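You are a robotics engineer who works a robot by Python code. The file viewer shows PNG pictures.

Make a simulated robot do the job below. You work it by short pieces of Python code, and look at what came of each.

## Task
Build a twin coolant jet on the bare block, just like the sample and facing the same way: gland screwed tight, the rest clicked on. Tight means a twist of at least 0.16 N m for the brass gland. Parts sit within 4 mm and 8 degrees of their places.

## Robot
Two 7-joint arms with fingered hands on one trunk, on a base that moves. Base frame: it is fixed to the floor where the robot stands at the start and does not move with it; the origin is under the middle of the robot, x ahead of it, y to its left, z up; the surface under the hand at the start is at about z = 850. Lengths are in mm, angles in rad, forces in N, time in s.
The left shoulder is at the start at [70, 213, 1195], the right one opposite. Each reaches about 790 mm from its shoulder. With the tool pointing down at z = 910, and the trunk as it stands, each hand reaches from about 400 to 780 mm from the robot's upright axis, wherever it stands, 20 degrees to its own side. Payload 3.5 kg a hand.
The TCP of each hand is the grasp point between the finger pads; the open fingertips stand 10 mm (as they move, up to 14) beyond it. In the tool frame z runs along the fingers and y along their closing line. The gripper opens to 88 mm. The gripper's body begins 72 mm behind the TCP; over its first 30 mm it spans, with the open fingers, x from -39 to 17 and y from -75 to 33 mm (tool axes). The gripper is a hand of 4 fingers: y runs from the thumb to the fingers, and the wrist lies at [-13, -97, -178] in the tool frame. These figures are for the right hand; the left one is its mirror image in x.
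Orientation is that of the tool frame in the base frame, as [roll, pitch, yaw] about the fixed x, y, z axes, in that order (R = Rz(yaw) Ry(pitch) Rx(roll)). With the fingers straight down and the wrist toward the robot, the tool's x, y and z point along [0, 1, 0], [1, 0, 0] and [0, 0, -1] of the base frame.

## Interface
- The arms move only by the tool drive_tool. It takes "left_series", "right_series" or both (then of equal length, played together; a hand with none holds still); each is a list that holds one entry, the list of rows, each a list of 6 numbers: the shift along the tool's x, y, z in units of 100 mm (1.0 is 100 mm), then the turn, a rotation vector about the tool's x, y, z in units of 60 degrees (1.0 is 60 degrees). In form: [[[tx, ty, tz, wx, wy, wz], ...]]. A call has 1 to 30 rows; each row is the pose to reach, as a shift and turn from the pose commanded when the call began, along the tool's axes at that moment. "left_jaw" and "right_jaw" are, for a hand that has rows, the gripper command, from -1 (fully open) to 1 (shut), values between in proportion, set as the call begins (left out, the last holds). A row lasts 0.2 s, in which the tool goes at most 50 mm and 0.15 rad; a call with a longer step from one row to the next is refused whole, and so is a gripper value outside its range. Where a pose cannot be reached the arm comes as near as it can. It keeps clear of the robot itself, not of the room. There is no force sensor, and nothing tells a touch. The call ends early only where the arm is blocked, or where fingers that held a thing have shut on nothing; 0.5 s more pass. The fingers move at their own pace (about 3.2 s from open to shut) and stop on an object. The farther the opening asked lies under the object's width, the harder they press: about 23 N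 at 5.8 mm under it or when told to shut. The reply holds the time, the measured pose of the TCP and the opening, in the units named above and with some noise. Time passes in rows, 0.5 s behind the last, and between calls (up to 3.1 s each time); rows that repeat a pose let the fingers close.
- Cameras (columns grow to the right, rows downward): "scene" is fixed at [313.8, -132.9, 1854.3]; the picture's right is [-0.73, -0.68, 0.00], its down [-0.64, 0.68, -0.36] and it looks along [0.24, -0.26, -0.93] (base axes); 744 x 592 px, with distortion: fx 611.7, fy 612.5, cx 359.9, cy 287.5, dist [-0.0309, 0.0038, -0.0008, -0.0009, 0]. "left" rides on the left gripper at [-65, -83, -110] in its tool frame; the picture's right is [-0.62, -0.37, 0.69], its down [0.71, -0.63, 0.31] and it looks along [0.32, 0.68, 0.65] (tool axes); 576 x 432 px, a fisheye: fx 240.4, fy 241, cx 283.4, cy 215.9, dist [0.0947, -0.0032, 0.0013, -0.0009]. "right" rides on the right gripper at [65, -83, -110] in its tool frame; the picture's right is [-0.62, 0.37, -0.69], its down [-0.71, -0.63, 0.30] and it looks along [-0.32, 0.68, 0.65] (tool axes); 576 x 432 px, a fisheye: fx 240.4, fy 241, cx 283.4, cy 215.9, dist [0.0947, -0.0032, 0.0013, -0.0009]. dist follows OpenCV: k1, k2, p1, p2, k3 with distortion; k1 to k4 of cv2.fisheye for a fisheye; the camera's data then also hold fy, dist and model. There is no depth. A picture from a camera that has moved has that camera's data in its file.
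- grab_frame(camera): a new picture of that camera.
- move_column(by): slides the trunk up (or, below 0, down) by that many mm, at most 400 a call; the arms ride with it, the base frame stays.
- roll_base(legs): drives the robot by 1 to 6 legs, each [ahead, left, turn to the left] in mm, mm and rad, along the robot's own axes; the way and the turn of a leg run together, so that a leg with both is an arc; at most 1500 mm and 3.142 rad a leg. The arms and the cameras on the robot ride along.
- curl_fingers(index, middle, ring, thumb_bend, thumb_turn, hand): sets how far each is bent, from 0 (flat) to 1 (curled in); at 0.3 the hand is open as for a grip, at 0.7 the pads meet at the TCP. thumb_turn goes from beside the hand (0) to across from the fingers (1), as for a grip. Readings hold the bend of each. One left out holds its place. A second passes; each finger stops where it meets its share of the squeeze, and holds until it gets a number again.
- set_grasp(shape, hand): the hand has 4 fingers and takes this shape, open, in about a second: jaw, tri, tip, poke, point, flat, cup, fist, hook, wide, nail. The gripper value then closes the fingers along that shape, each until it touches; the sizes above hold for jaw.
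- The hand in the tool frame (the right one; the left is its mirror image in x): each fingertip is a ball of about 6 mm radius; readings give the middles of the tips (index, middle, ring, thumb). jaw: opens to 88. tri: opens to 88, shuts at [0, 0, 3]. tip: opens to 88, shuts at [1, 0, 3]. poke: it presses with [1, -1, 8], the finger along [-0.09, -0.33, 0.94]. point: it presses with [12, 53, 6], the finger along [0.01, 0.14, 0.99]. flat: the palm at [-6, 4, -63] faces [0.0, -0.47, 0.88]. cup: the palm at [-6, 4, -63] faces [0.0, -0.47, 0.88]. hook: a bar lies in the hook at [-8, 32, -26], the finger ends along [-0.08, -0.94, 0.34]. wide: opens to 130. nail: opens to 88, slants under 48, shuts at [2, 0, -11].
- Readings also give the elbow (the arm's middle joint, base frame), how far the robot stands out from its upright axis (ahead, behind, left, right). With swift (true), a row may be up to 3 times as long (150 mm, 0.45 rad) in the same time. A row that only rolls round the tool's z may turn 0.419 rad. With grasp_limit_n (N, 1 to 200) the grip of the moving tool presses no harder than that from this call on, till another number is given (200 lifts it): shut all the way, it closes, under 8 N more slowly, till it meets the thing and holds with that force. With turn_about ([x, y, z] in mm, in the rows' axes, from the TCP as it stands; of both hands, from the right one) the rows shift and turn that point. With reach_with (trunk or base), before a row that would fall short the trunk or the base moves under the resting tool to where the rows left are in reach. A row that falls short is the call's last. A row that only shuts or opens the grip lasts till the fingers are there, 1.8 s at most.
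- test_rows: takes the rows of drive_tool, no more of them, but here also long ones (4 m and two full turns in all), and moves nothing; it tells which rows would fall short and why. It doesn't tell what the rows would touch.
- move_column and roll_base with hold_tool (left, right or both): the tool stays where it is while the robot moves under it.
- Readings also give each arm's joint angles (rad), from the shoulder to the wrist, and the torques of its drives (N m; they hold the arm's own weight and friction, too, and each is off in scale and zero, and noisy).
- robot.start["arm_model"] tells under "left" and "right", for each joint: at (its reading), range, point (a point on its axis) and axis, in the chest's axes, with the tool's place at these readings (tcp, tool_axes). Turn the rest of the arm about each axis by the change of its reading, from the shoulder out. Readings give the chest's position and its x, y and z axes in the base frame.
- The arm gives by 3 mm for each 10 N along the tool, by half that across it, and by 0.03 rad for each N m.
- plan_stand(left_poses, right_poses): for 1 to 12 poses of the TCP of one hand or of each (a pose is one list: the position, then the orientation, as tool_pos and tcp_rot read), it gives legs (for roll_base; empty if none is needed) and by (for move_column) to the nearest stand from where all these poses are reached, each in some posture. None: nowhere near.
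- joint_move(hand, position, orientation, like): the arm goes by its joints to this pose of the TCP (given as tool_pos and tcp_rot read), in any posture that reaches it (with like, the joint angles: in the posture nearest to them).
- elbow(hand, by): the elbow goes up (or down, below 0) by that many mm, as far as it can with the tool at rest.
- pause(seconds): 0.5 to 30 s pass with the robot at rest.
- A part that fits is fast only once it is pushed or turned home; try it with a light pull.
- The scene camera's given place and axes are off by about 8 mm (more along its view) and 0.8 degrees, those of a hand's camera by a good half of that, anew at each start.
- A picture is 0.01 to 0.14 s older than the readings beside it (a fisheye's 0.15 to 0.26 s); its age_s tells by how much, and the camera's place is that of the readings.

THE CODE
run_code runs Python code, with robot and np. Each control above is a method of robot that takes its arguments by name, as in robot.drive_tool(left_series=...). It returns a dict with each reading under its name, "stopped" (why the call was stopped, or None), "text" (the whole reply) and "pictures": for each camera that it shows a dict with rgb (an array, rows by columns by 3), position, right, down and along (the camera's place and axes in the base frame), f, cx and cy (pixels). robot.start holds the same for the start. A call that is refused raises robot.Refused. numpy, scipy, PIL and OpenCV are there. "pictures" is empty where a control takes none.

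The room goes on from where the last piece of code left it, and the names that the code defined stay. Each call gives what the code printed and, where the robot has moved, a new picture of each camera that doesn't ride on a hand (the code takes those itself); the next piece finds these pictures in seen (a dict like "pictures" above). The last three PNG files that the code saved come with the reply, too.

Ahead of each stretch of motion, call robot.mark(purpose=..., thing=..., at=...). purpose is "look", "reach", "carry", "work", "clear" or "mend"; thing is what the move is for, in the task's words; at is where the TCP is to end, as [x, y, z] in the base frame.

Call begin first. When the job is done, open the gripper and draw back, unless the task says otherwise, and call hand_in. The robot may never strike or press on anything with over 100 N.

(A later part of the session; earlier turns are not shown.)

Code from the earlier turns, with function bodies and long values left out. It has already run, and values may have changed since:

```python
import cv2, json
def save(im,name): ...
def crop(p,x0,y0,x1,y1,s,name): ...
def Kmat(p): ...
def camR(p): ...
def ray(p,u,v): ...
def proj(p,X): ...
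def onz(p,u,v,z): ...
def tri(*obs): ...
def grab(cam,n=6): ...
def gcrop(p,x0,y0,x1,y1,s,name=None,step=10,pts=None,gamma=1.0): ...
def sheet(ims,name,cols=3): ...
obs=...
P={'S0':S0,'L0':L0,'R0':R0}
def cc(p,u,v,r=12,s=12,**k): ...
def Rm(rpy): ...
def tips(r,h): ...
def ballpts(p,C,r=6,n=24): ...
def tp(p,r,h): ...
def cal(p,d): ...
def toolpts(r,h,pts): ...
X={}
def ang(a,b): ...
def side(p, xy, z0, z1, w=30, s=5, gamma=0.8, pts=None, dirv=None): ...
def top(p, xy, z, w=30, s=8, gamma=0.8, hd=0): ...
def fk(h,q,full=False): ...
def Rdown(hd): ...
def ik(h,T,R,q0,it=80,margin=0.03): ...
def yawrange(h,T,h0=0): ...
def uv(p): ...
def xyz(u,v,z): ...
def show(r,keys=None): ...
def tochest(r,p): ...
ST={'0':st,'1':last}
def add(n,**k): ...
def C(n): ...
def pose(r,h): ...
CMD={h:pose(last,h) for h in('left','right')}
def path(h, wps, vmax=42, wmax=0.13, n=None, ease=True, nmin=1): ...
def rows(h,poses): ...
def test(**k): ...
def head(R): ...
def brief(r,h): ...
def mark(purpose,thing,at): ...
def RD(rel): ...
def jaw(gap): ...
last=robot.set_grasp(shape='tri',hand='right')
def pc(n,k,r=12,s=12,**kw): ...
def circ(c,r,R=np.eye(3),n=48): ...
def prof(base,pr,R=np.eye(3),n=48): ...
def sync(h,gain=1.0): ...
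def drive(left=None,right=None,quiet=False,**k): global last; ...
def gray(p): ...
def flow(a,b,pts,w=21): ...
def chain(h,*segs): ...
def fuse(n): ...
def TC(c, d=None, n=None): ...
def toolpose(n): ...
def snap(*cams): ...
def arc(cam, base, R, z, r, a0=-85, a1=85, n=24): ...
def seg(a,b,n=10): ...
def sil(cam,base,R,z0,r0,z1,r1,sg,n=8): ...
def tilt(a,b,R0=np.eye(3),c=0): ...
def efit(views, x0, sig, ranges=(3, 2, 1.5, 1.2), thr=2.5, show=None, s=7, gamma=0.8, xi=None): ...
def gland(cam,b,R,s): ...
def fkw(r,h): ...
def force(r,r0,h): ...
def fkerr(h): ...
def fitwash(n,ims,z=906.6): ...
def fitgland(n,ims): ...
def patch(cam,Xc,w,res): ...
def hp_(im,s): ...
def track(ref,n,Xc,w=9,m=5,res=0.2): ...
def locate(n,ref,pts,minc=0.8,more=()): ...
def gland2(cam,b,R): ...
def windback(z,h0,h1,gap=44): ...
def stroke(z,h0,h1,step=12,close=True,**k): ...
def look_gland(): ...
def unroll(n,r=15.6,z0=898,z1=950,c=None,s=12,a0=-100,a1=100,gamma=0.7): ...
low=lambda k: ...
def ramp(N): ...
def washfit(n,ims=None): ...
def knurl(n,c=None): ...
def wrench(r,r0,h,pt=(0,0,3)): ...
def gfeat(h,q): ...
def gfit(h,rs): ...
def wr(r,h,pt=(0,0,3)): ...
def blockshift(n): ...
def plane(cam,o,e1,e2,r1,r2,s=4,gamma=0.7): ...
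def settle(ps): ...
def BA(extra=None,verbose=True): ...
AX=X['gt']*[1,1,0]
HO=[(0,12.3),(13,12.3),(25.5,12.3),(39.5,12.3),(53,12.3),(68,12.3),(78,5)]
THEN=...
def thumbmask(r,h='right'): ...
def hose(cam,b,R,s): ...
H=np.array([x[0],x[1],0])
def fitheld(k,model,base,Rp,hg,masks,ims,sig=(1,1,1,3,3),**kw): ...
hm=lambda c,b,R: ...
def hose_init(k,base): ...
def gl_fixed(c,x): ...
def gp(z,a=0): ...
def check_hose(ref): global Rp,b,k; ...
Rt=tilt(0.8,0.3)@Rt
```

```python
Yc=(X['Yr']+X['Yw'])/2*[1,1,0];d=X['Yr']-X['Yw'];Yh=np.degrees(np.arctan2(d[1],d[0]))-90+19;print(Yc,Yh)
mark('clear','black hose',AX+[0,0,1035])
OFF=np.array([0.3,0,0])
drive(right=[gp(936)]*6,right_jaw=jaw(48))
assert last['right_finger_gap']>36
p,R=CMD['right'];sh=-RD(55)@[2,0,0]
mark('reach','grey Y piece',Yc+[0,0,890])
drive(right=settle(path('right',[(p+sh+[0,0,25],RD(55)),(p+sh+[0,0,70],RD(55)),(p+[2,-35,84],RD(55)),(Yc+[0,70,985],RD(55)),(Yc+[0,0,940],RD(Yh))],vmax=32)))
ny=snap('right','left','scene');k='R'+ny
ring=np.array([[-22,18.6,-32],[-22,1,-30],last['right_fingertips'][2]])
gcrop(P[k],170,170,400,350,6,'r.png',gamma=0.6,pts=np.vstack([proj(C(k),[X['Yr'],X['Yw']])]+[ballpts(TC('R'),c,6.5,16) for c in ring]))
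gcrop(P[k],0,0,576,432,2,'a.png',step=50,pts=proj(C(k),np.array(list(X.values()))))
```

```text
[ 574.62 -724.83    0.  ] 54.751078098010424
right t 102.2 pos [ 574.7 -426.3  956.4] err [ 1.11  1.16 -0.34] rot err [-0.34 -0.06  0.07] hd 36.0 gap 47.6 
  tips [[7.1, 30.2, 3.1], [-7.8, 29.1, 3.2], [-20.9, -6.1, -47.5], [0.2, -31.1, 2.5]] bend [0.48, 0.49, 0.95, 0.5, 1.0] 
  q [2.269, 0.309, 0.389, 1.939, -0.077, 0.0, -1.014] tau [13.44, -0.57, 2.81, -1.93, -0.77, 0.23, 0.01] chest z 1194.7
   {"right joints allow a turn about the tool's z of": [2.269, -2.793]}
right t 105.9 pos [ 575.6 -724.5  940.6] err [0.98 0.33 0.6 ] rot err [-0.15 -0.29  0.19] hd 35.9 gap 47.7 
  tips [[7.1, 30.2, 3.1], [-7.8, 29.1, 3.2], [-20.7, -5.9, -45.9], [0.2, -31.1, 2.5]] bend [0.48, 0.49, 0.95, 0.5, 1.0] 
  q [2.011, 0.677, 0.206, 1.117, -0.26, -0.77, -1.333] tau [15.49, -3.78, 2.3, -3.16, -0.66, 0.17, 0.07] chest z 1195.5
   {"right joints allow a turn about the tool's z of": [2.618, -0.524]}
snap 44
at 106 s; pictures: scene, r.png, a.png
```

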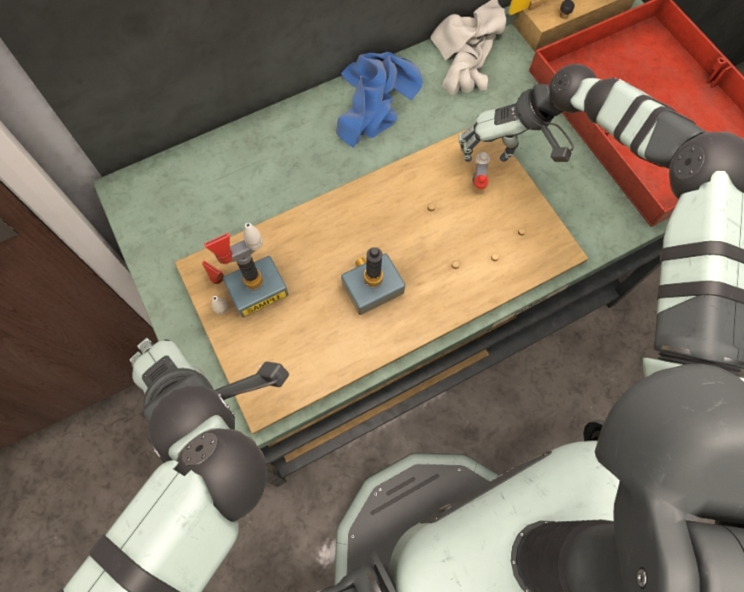

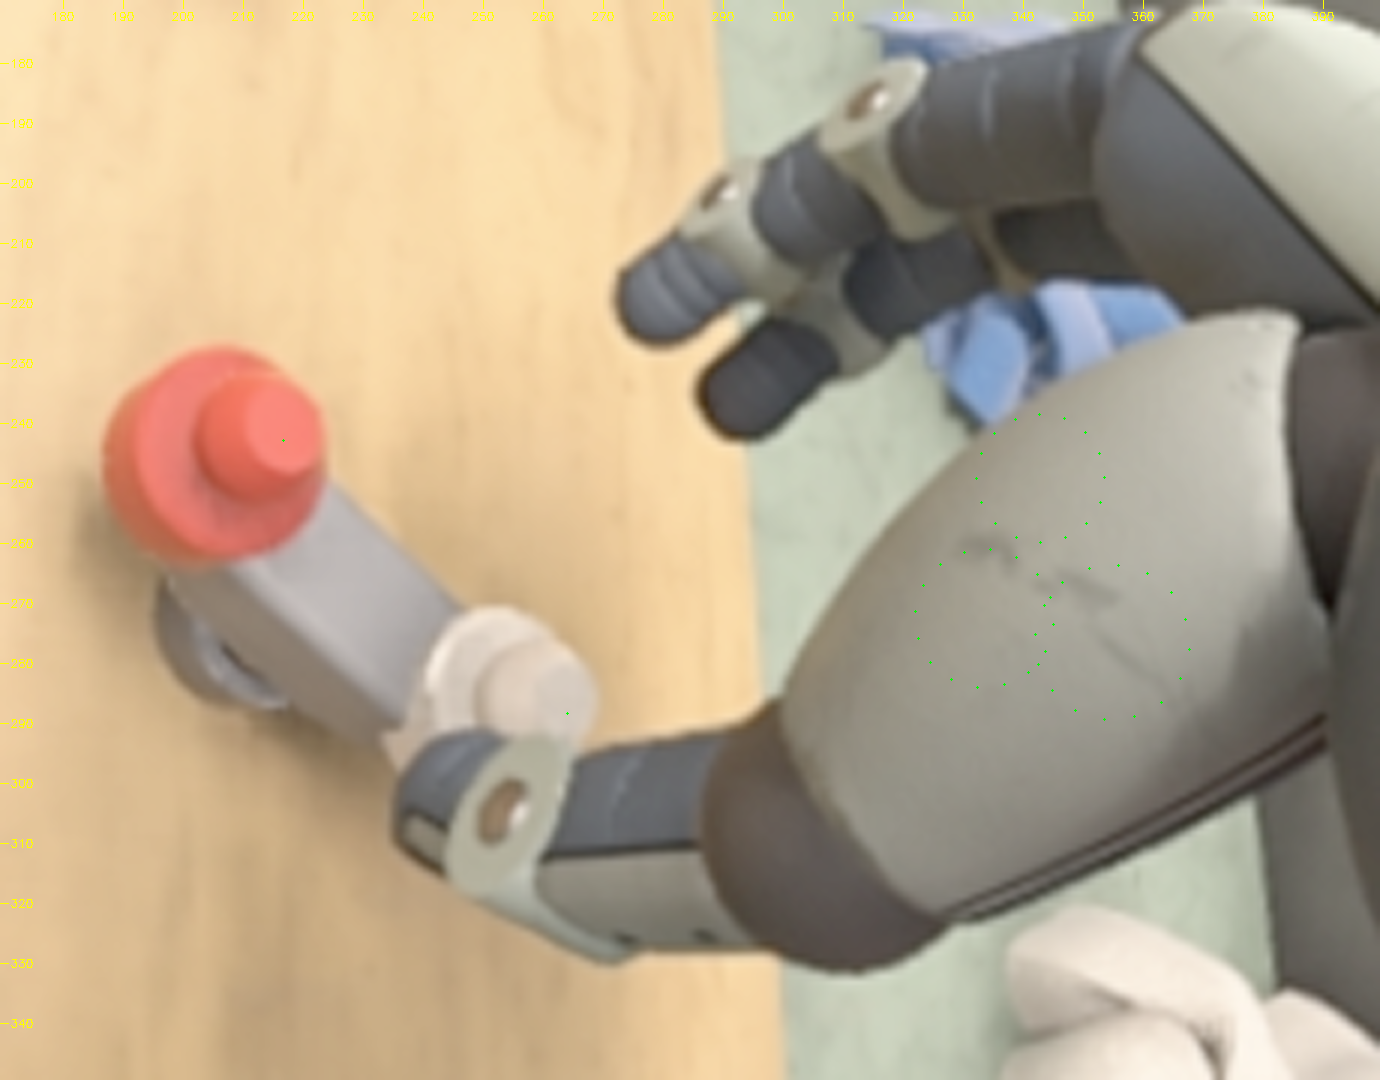

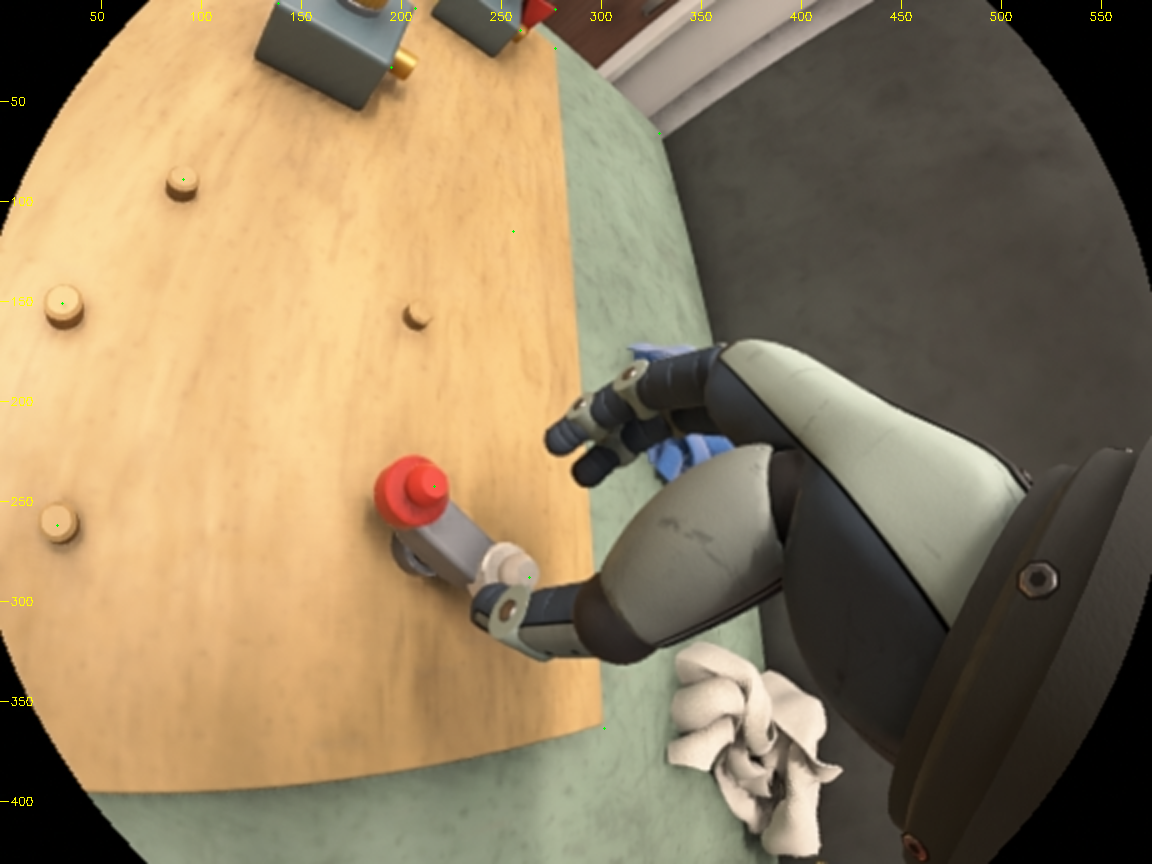

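```python
def ringpts(n): 
    t,R=pose(ST[n[1:]],'right');return np.vstack([ballpts(C(n),t+R@c,6.5,16) for c in ring])
sheet([gcrop(P['S44'],450,100,530,175,8,pts=ringpts('S44'),gamma=0.7),gcrop(P['L25'],510,50,576,135,7,pts=ringpts('L25'),gamma=0.7),gcrop(P['L6'],510,40,576,125,7,pts=ringpts('L6'),gamma=0.7),gcrop(P['S25'],335,225,415,300,8,pts=ringpts('S25'),gamma=0.7)],'l.png',2)
X['pegh']=H+[0,0,868.8];X['ht']=AX+[0,0,1013.5]
sheet([pc('R44',k) for k in ['peg1','peg2','peg3','pegh','Yr','Yw','BR','bBR']]+[pc('S44',k) for k in ['pegh']]+[pc('S44','ht',gamma=0.5)],'a.png',4)
```

```text
Traceback (most recent call last):
  File "code64", line 4, in <module>
    sheet([gcrop(P['S44'],450,100,530,175,8,pts=ringpts('S44'),gamma=0.7),gcrop(P['L25'],510,50,576,135,7,pts=ringpts('L25'),gamma=0.7),gcrop(P['L6'],510,40,576,125,7,pts=ringpts('L6'),gamma=0.7),gcrop(P['S25'],335,225,415,300,8,pts=ringpts('S25'),gamma=0.7)],'l.png',2)
                                                                                                                                                                                                          ~^^^^^^^
KeyError: 'S25'
at 106 s; pictures: none, as the robot has not moved
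```

```python
sheet([gcrop(P['S44'],450,100,530,175,8,pts=ringpts('S44'),gamma=0.7),gcrop(P['L25'],510,50,576,135,7,pts=ringpts('L25'),gamma=0.7),gcrop(P['L6'],510,40,576,125,7,pts=ringpts('L6'),gamma=0.7),gcrop(P['L27'],510,50,576,135,7,pts=ringpts('L27'),gamma=0.7)],'l.png',2)
X['pegh']=H+[0,0,868.8];X['ht']=AX+[0,0,1013.5]
sheet([pc('R44',k) for k in ['peg1','peg2','peg3','pegh','Yr','Yw','BR','bBR']]+[pc('S44',k) for k in ['pegh']]+[pc('S44','ht',gamma=0.5)],'a.png',4)
```

```text
at 106 s; pictures: l.png, a.png
```

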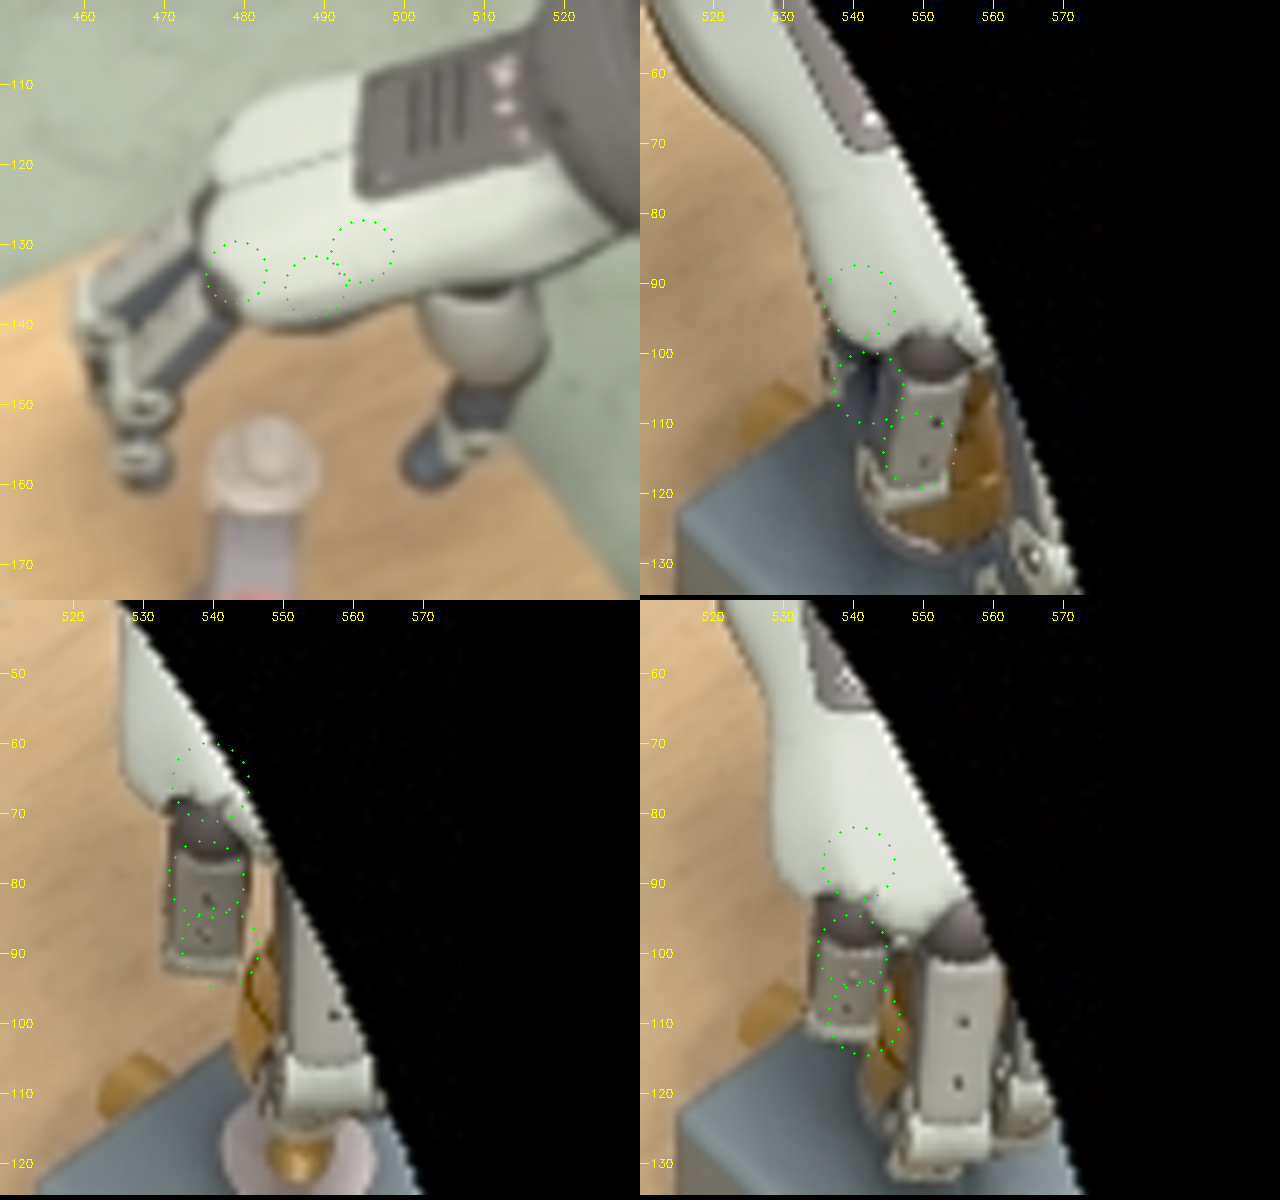

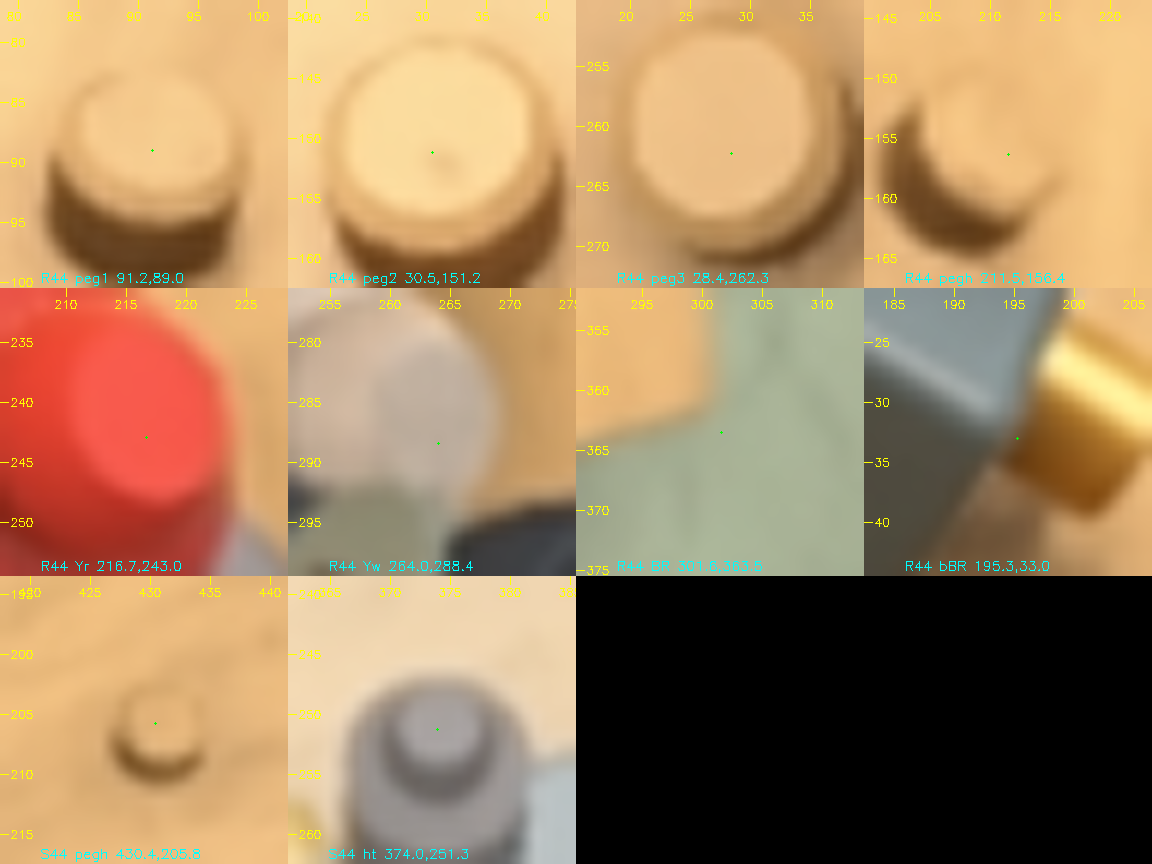

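```python
add('R44',peg1=(91.3,87.6),peg2=(31.0,149.3),peg3=(27.6,259.8),Yr=(216.6,240.7),Yw=(263.7,286.5),BR=(300.6,362.4),bBR=(194.6,32.6))
add('S0',ht=(374.0,251.2));obs.pop('ht')
BA(verbose=['gt','FL','peg1','peg2','peg3','Yr','Yw','BR','w','rA','rB'])
zb=X['FL'][2];AX=X['gt']*[1,1,0]
def ymodel(cam,b,R,s):
    a,r,hc,hp,th,hb,r0=s;b=np.array(b);ex,ey,ez=R.T;o=[]
    o+=[arc(cam,b+a*ex,R,hc,r,-150,150,40),arc(cam,b+a*ex,R,hc-12,r,-85,60,16),arc(cam,b+a*ex,R,hp,5,-180,160,16)]
    o+=[arc(cam,b-a*ex,R,hc,r,-140,-20,16),arc(cam,b-a*ex,R,hp,5,-180,160,16)]
    sg=np.sign((cam['position']-b)@ey)
    o+=[seg(b-sg*th*ey+hb*ez-13*ex,b-sg*th*ey+hb*ez+9*ex,10),arc(cam,b,R,0,r0,-40,70,14)]
    return o
def yR(x): return tilt(x[0],x[1],c=x[2])
Yc=(X['Yr']+X['Yw'])/2;d=X['Yr']-X['Yw'];ya=np.degrees(np.arctan2(d[1],d[0]));ims=[]
x=efit([(C('R44'),lambda c,x:ymodel(c,[x[0],x[1],zb],yR([0,0,x[2]]),x[3:]),[THEN,thumbmask(last)])],[*Yc[:2],ya,24.3,12.4,38.5,49,9,34,12.4],[2,2,3,.5,.5,1,1,1.5,.3,.5],show=ims)
YS=x[3:];Yb=np.array([x[0],x[1],zb]);ya=x[2];Yh=ya-90+19
CMD['right']=toolpose('R44');YG=Yb+[0,0,29]-RD(Yh)@[0.2,-0.4,0]
drive(right=settle(path('right',[(YG+[0,0,28],RD(Yh)),(YG,RD(Yh))],vmax=14)),right_jaw=jaw(36))
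n=snap('right');k='R'+n
LY=['peg1','peg2','peg3','pegh','BR',low('bBR')]
locate(k,'R44',LY,0.6);t,R=toolpose(k);print('cmd err',t-CMD['right'][0],wr(last,'right'))
x=efit([(C(k),lambda c,x:ymodel(c,[x[0],x[1],zb],yR([0,0,x[2]]),x[3:]),[THEN,thumbmask(last)])],[*Yb[:2],ya,*YS],[2,2,3,.3,.3,.5,.5,.5,.3,.3],show=ims)
print(R.T@(np.array([x[0],x[1],zb])-t))
sheet(ims,'a.png',2)
```

```text
w [ 741.66 -221.04  907.37] [0.95 0.65 0.98] {'S0': 0.2, 'L0': 0.2, 'R0': 0.4, 'R1': 0.1, 'R3': 0.1, 'L3': 0.0, 'L33': 0.2, 'R21': 0.3}
rA [ 806.62 -251.64  907.48] [1.1  0.76 0.98] {'S0': 0.6, 'L0': 0.5, 'R3': 0.3, 'R4': 0.2, 'R33': 0.4}
rB [ 769.27 -257.64  907.53] [1.1  0.71 0.99] {'S0': 0.4, 'L0': 0.6, 'R3': 0.4, 'R4': 0.1}
FL [ 545.34 -111.77  860.54] [0.77 0.71 1.05] {'S0': 0.2, 'L0': 0.2, 'R0': 0.6, 'R3': 0.1, 'L3': 0.1, 'R4': 0.1, 'L33': 0.1}
BR [ 648.25 -845.26  860.53] [1.29 1.21 1.08] {'S0': 0.1, 'R1': 0.3, 'R44': 0.2}
peg1 [ 494.7  -558.12  869.17] [0.62 0.56 0.89] {'S0': 0.1, 'R0': 0.3, 'R1': 0.6, 'R6': 0.1, 'R33': 0.4, 'R22': 0.1, 'R10': 0.1, 'R44': 0.1}
Yr [ 560.36 -704.36  909.68] [0.84 0.72 0.98] {'R1': 0.4, 'S0': 0.2, 'R33': 0.2, 'R22': 0.4, 'R44': 0.2}
Yw [ 588.81 -743.93  909.65] [0.97 0.83 1.01] {'R1': 0.3, 'S0': 0.5, 'R33': 0.2, 'R44': 0.1}
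peg2 [ 452.87 -617.79  869.16] [0.69 0.64 0.94] {'R1': 0.1, 'S0': 0.3, 'R33': 0.0, 'R44': 0.1}
peg3 [ 448.73 -690.71  869.26] [0.79 0.74 0.95] {'R1': 0.3, 'S0': 0.1, 'R44': 0.1}
gt [ 572.98 -426.69  946.44] [0.56 0.46 0.78] {'R33': 0.5, 'S0': 0.3, 'L33': 0.0, 'R21': 0.3, 'R22': 0.1}
{'S': array([-8.98, -1.25, -5.22,  0.46, -0.1 ,  0.03]), 'L': array([ 0.3 , -1.02,  8.24, -0.38, -0.1 , -0.11]), 'R': array([ 0.26,  1.25,  5.71, -0.2 ,  0.29, -0.13])} 63.694381837252855
{'R6': array([-0.88,  0.1 ,  1.01, -0.27,  0.06,  0.1 ]), 'R10': array([ 0.7 , -0.04,  0.63, -0.01,  0.06,  0.02]), 'R21': array([ 0.05, -0.53, -0.05,  0.16,  0.02,  0.01]), 'R22': array([ 0.52, -0.42,  0.01,  0.21,  0.01, -0.24]), 'R33': array([-0.54, -0.02, -0.02, -0.05, -0.04,  0.08]), 'L33': array([-0.03,  0.06,  0.2 , -0.  , -0.02, -0.01]), 'R44': array([ 0.17,  0.64, -0.24, -0.02,  0.04, -0.02])}
fit [ 575.28 -723.72  126.21   23.95   12.42   36.89   48.77    8.03   33.98   12.38] 
 sd [0.36 0.07 0.21 0.11 0.08 0.55 0.51 0.37 0.3  0.3 ] rms px 0.35 n 117
right t 107.4 pos [ 576.1 -722.8  890.8] err [0.38 0.85 1.26] rot err [0.03 0.05 0.19] hd 36.4 gap 34.9 
  tips [[6.8, 23.5, 2.9], [-7.5, 24.1, 2.8], [-20.7, -5.9, -45.9], [0.3, -24.6, 2.7]] bend [0.54, 0.53, 0.95, 0.55, 1.0] 
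  q [1.847, 0.668, 0.258, 1.031, -0.309, -0.738, -1.344] tau [15.68, -2.35, 1.91, -3.06, -0.64, 0.16, 0.01] chest z 1195.5
   {"right joints allow a turn about the tool's z of": [2.618, -0.524]}
snap 45
R45 ncc [np.float64(0.97), np.float64(0.57), np.float64(0.93), np.float64(0.96), np.float64(0.78), np.float64(0.95)] DP [-0.31 -0.47  0.75 -0.07 -0.07 -0.03] sd [0.38 0.2  0.16 0.06 0.11 0.05] res [0.04 0.11 0.19 0.21 0.27] tool [ 576.76 -722.15  889.98]
cmd err [1.03 1.5  0.43] [-0.33 -0.58  0.14 -0.01 -0.01  0.01]
fit [ 575.38 -724.19  125.09   24.22   12.49   36.62   48.86    8.06   33.99   12.31] 
 sd [0.27 0.12 0.62 0.11 0.07 0.31 0.28 0.32 0.28 0.24] rms px 0.43 n 89
[-0.85 -2.26 29.44]
at 107 s; pictures: scene, a.png
```

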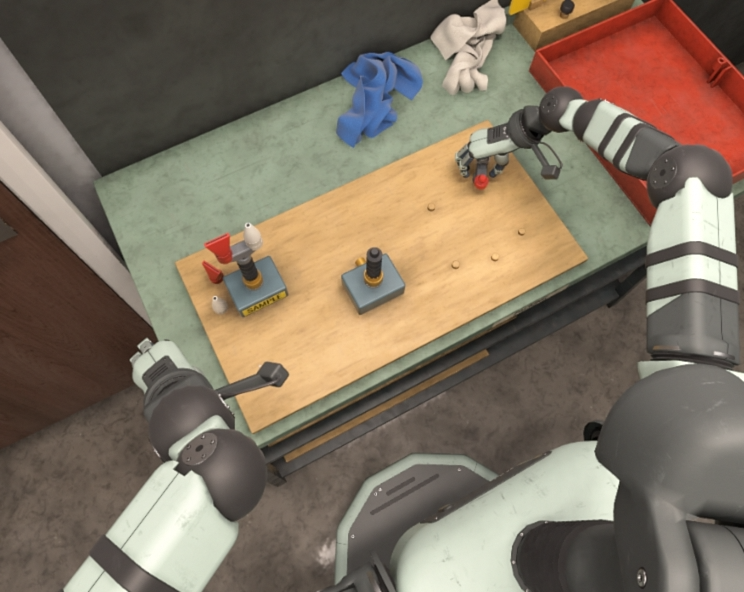

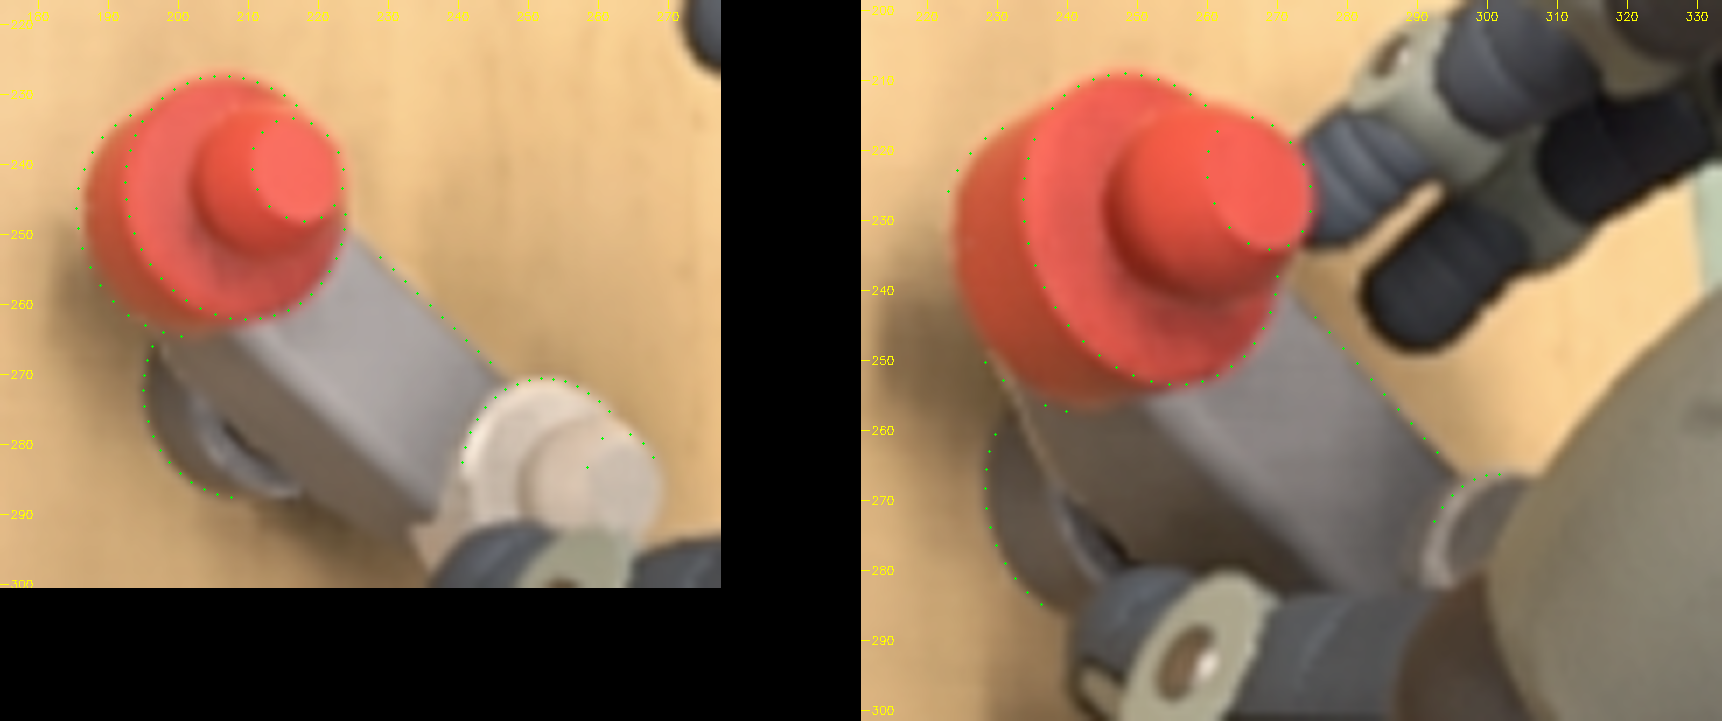

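```python
def ymodel(cam,b,R,s):
    a,r,hc,hp,th,hb,r0,hl=s;b=np.array(b);ex,ey,ez=R.T;o=[]
    o+=[arc(cam,b+a*ex,R,hc,r,-140,140,40),arc(cam,b+a*ex,R,hl,r,-85,60,16),arc(cam,b+a*ex,R,hp,5,-180,160,16)]
    o+=[arc(cam,b-a*ex,R,hc,r,-140,-20,20),arc(cam,b-a*ex,R,hp,5,-180,160,16)]
    sg=np.sign((cam['position']-b)@ey)
    o+=[seg(b-sg*th*ey+hb*ez-13*ex,b-sg*th*ey+hb*ez+9*ex,10),arc(cam,b,R,0,r0,-20,70,18)]
    return o
ims=[];m=lambda c,x:ymodel(c,[x[0],x[1],zb],yR([0,0,x[2]]),x[3:])
x=efit([(C('R44'),m,[THEN,thumbmask(ST['44'])]),(C('R45'),m,[THEN,thumbmask(ST['45'])])],[*Yb[:2],ya,*YS[:2],38,*YS[3:],27],[2,2,3,.5,.3,1,1,.5,.3,.3,1.5],show=ims,s=5)
YS=x[3:];Yb=np.array([x[0],x[1],zb]);ya=x[2];Yh=ya-90+19
CMD['right']=toolpose('R45');YG=Yb+[0,0,28.5]-RD(Yh)@[0.2,-0.5,0]
drive(right=[(YG,RD(Yh))]*7,right_jaw=1.0)
n=snap('right');k='R'+n;locate(k,'R45',LY,0.7)
def fitY(k,b,Rp,masks,ims,sig=(.8,.8,.8,4,4,4),ranges=(5,3,2,1.5,1.2)):
    ex=Rp[:,0];rv=np.degrees(np.cross([0,0,1],Rp[:,2]));e0=tilt(*rv[:2]).T@ex
    y=efit([(C(k),lambda c,x:ymodel(c,x[:3]-26*yR(x[3:])[:,2],yR(x[3:]),YS),masks)],[*(b+26*Rp[:,2]),*rv[:2],np.degrees(np.arctan2(e0[1],e0[0]))],sig,show=ims,ranges=ranges,s=5)
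    Rp=yR(y[3:]);b=y[:3]-26*Rp[:,2];t,R=toolpose(k);print('base',b,'tilt,yaw',y[3:],'in tool',R.T@(b-t),'grip',R.T@(y[:3]-t));return b,Rp,R.T@(b-t),R.T@Rp
b,Rp,bT,RT=fitY(k,Yb,yR([0,0,ya]),[THEN,thumbmask(last)],ims);print(wr(last,'right'))
sheet(ims,'a.png',2)
```

```text
fit [ 574.89 -723.86  126.24   24.03   12.44   37.41   49.56    8.32   33.94   11.94   27.62] 
 sd [0.21 0.06 0.2  0.07 0.05 0.26 0.25 0.26 0.27 0.19 0.32] rms px 0.26 n 227
right t 109.2 pos [ 575.5 -722.5  890.6] err [0.08 1.23 1.56] rot err [0.03 0.05 0.15] hd 36.4 gap 12.9 
  tips [[7.1, 14.1, 2.9], [-11.2, 12.5, 3.0], [-20.6, -6.1, -51.0], [0.2, -12.6, 2.4]] bend [0.63, 0.65, 0.98, 0.65, 1.0] 
  q [1.843, 0.67, 0.258, 1.028, -0.311, -0.74, -1.346] tau [15.46, -2.27, 2.34, -3.3, -0.78, 0.06, 0.06] chest z 1195.5
   {"right joints allow a turn about the tool's z of": [2.618, -0.524]}
snap 46
R46 ncc [np.float64(0.99), np.float64(0.99), np.float64(0.97), np.float64(0.98), np.float64(0.98), np.float64(0.97)] DP [-0.14 -0.17  0.53 -0.08  0.02 -0.04] sd [0.3  0.17 0.13 0.05 0.09 0.05] res [0.05 0.04 0.01 0.16 0.07 0.12] tool [ 575.63 -723.4   889.1 ]
fit [ 572.72 -723.43  890.07   -0.15   -5.45  127.18] 
 sd [0.32 0.1  0.42 0.41 0.24 0.37] rms px 0.42 n 78
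base [ 575.19 -723.5   864.19] tilt,yaw [ -0.15  -5.45 127.18] in tool [ 0.2  -0.39 24.91] grip [ 1.7  -2.37 -0.97]
[-0.58 -0.11  1.23  0.   -0.01 -0.01]
at 109 s; pictures: scene, a.png
```

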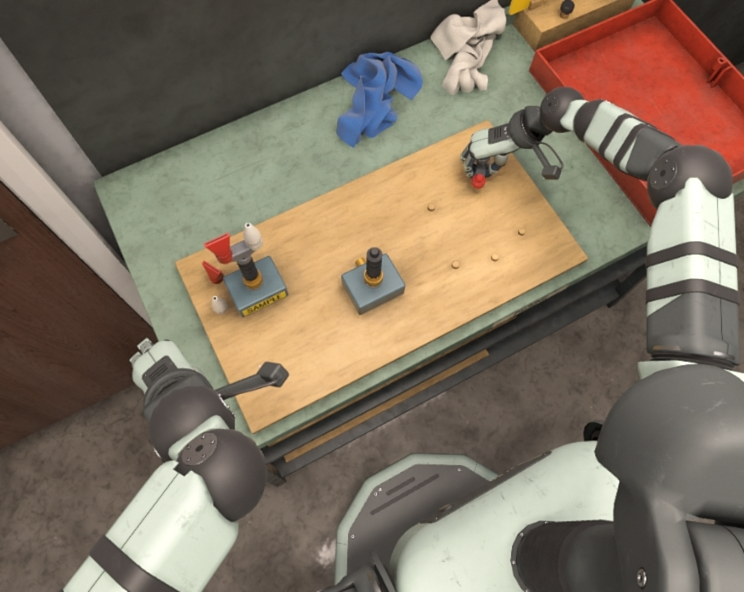

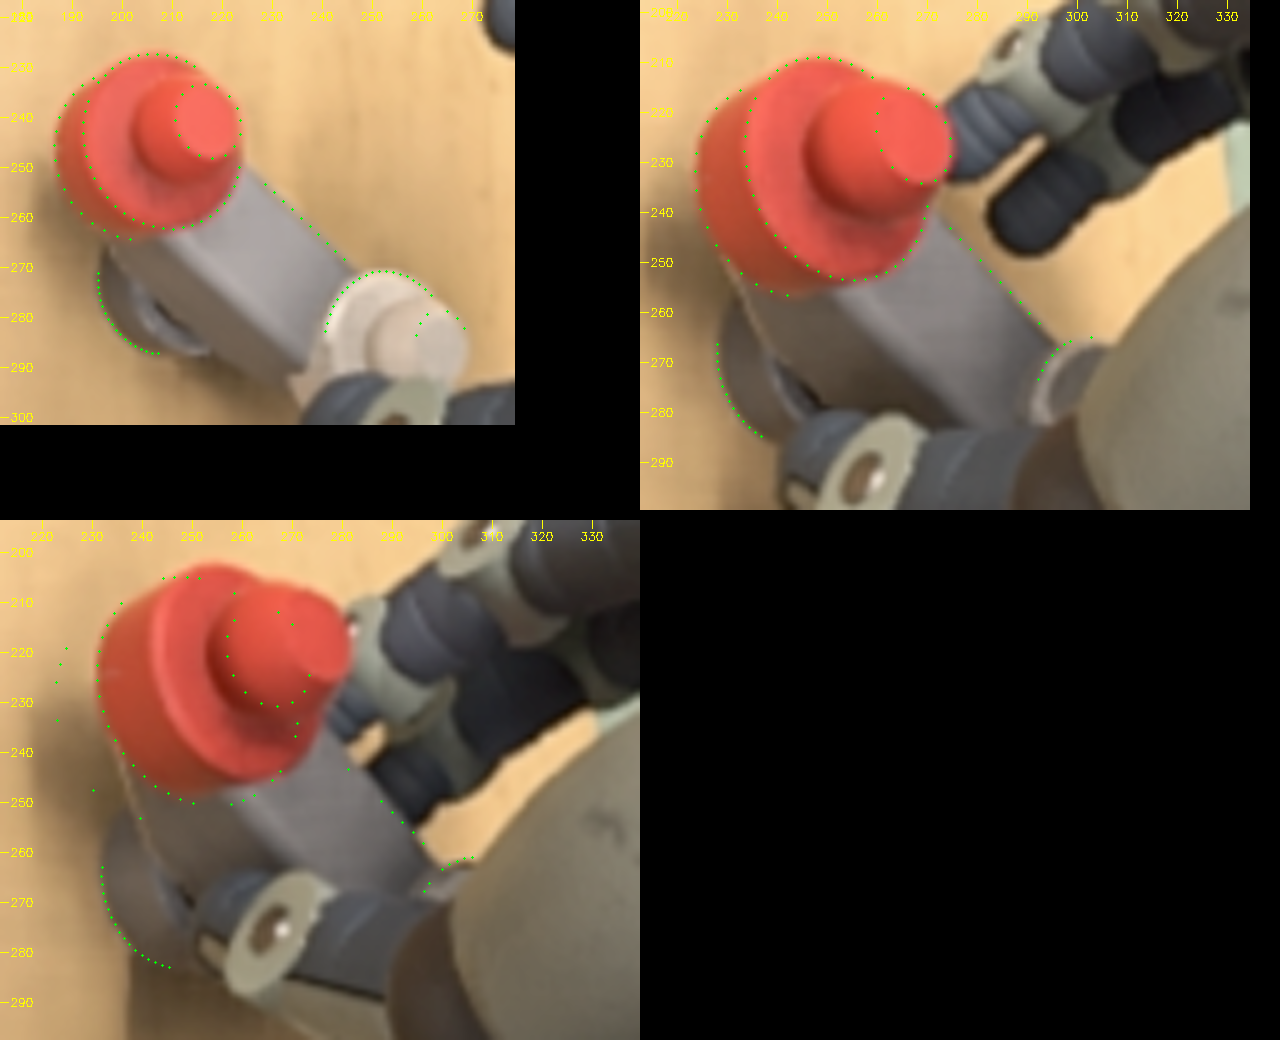

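```python
def edge_score(cam,m,masks,im):
    W=np.vstack([a for a,b in m]);T=np.vstack([b for a,b in m]);q=proj(cam,W);t=proj(cam,W+0.05*T)-q;t/=np.linalg.norm(t,axis=1,keepdims=True);nn=np.stack([-t[:,1],t[:,0]],1)
    g=lambda p:cv2.remap(im,p[:,0].astype(np.float32)[None],p[:,1].astype(np.float32)[None],cv2.INTER_LINEAR)[0]
    d=np.minimum(np.linalg.norm(g(q+nn)-g(q-nn),axis=1),45)
    ok=masks[np.clip(q[:,1].round().astype(int),0,431),np.clip(q[:,0].round().astype(int),0,575)]==0
    return np.where(ok,d,15).mean()
from scipy.optimize import differential_evolution
def gsearch(cam,model,x0,rng,masks):
    M=np.zeros((432,576),np.uint8)
    for pol in masks: cv2.fillPoly(M,[np.array(pol,np.int32)],1)
    im=cv2.GaussianBlur(cam['rgb'].astype(np.float32),(0,0),0.7);x0=np.array(x0,float);rng=np.array(rng,float)
    r=differential_evolution(lambda x:-edge_score(cam,model(cam,x),M,im),list(zip(x0-rng,x0+rng)),seed=1,popsize=18,maxiter=70,tol=0.003,polish=False);print('search',r.x,-r.fun);return r.x
ims=[];k='R46'
y=gsearch(C(k),lambda c,x:ymodel(c,x[:3]-26*yR(x[3:])[:,2],yR(x[3:]),YS),[*(Yb+[0,0,28]),0,0,ya],[4,4,6,14,14,8],[THEN,thumbmask(last)])
b,Rp,bT,RT=fitY(k,y[:3]-26*yR(y[3:])[:,2],yR(y[3:]),[THEN,thumbmask(last)],ims,sig=(2,2,2,4,4,4),ranges=(2,1.5,1.2))
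sheet(ims+[gcrop(seen['scene'],450,120,530,200,7,gamma=0.7,pts=proj(C('S0'),[b+Rp@[24,0,49.5],b+Rp@[-24,0,49.5]]))],'a.png',2)
```

```text
search [ 577.18 -722.21  886.76    0.75    2.21  124.13] 33.93951416015625
fit [ 576.82 -722.96  887.48   -0.8     1.96  122.94] 
 sd [0.2  0.08 0.25 0.3  0.23 0.3 ] rms px 0.26 n 108
base [ 575.93 -723.32  861.5 ] tilt,yaw [ -0.8    1.96 122.94] in tool [-0.1   0.32 27.59] grip [-0.35  1.22  1.61]
at 109 s; pictures: a.png
```

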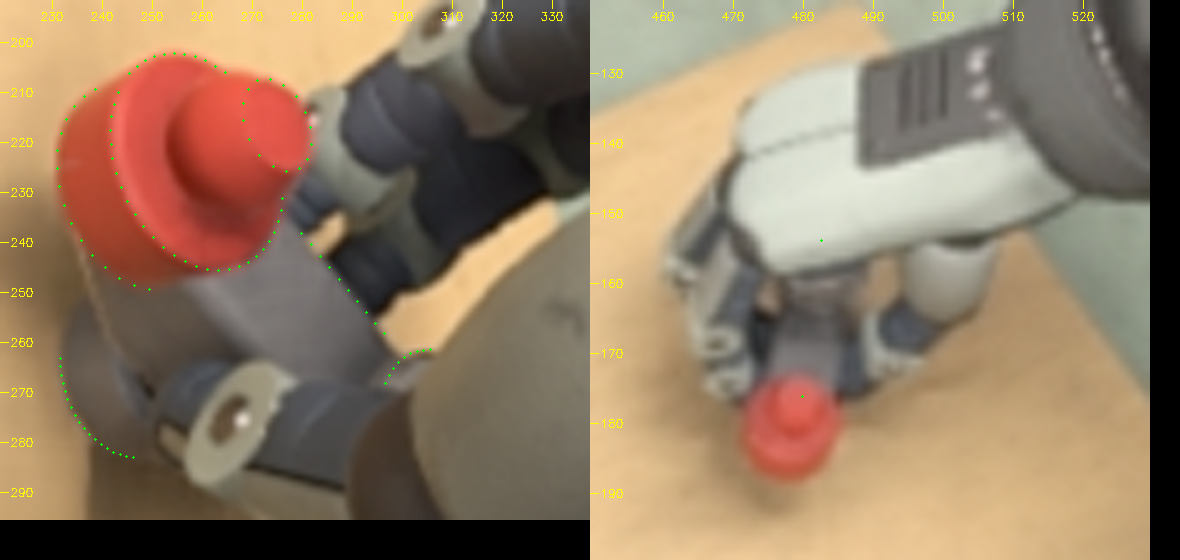

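```python
mark('carry','grey Y piece',AX+[0,0,1031])
p,R=CMD['right']
ps=[(p+[0,0,4],R),(p+[0,0,12],R)]
keep=CMD['right'];CMD['right']=ps[-1]
ps+=path('right',[(p+[0,5,45],RD(Yh-3)),(p+[0,120,150],RD(30)),(AX+[0,-60,1063],RD(11)),(AX+[0,0,1063],RD(3))],vmax=32);CMD['right']=keep
drive(right=settle(ps))
n=snap('right','left','scene');k='R'+n;t,R=toolpose(k);ims=[]
def yinit(k,bT,RT,rng=(3,3,4,10,10,8)):
    t,R=toolpose(k);Rp=R@RT;b=t+R@bT;rv=np.degrees(np.cross([0,0,1],Rp[:,2]))
    y=gsearch(C(k),lambda c,x:ymodel(c,x[:3]-26*yR(x[3:])[:,2],yR(x[3:]),YS),[*(b+26*Rp[:,2]),*rv[:2],np.degrees(np.arctan2(Rp[1,0],Rp[0,0]))],rng,[THEN,thumbmask(ST[k[1:]])])
    return y[:3]-26*yR(y[3:])[:,2],yR(y[3:])
b,Rp,bT,RT=fitY(k,*yinit(k,bT,RT),[THEN,thumbmask(last)],ims,sig=(2,2,2,4,4,4),ranges=(2,1.5,1.2))
sheet(ims+[gcrop(P[k],170,200,300,320,6,gamma=0.6,pts=proj(C(k),prof(AX+[0,0,935.3],HO,n=20)))],'a.png',2)
gcrop(P[k],0,0,576,432,2,'r.png',step=50,pts=proj(C(k),np.array(list(X.values()))))
```

```text
right t 113.4 pos [ 574.  -425.1 1063.7] err [1.02 1.59 0.7 ] rot err [-0.3  -0.01 -0.2 ] hd -16.2 gap 12.9 
  tips [[6.8, 13.5, 2.9], [-6.2, 12.0, 2.5], [-20.5, -4.2, -54.7], [0.2, -12.6, 2.4]] bend [0.64, 0.64, 1.0, 0.64, 1.0] 
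  q [2.637, 0.059, 0.616, 2.046, 0.557, -0.019, 0.173] tau [10.37, 2.78, 1.29, -3.22, 0.08, 0.5, -0.01] chest z 1193.5
   {"right joints allow a turn about the tool's z of": [0.873, -4.189]}
snap 47
search [ 574.29 -425.2  1062.37    1.97   -0.1    70.95] 35.255802154541016
fit [ 574.56 -425.74 1061.7     1.36   -0.03   69.87] 
 sd [0.15 0.16 0.26 0.22 0.26 0.31] rms px 0.37 n 106
base [ 574.58 -425.13 1035.71] tilt,yaw [ 1.36 -0.03 69.87] in tool [ 1.2   0.28 27.38] grip [0.49 0.45 1.39]
at 113 s; pictures: scene, a.png, r.png
```

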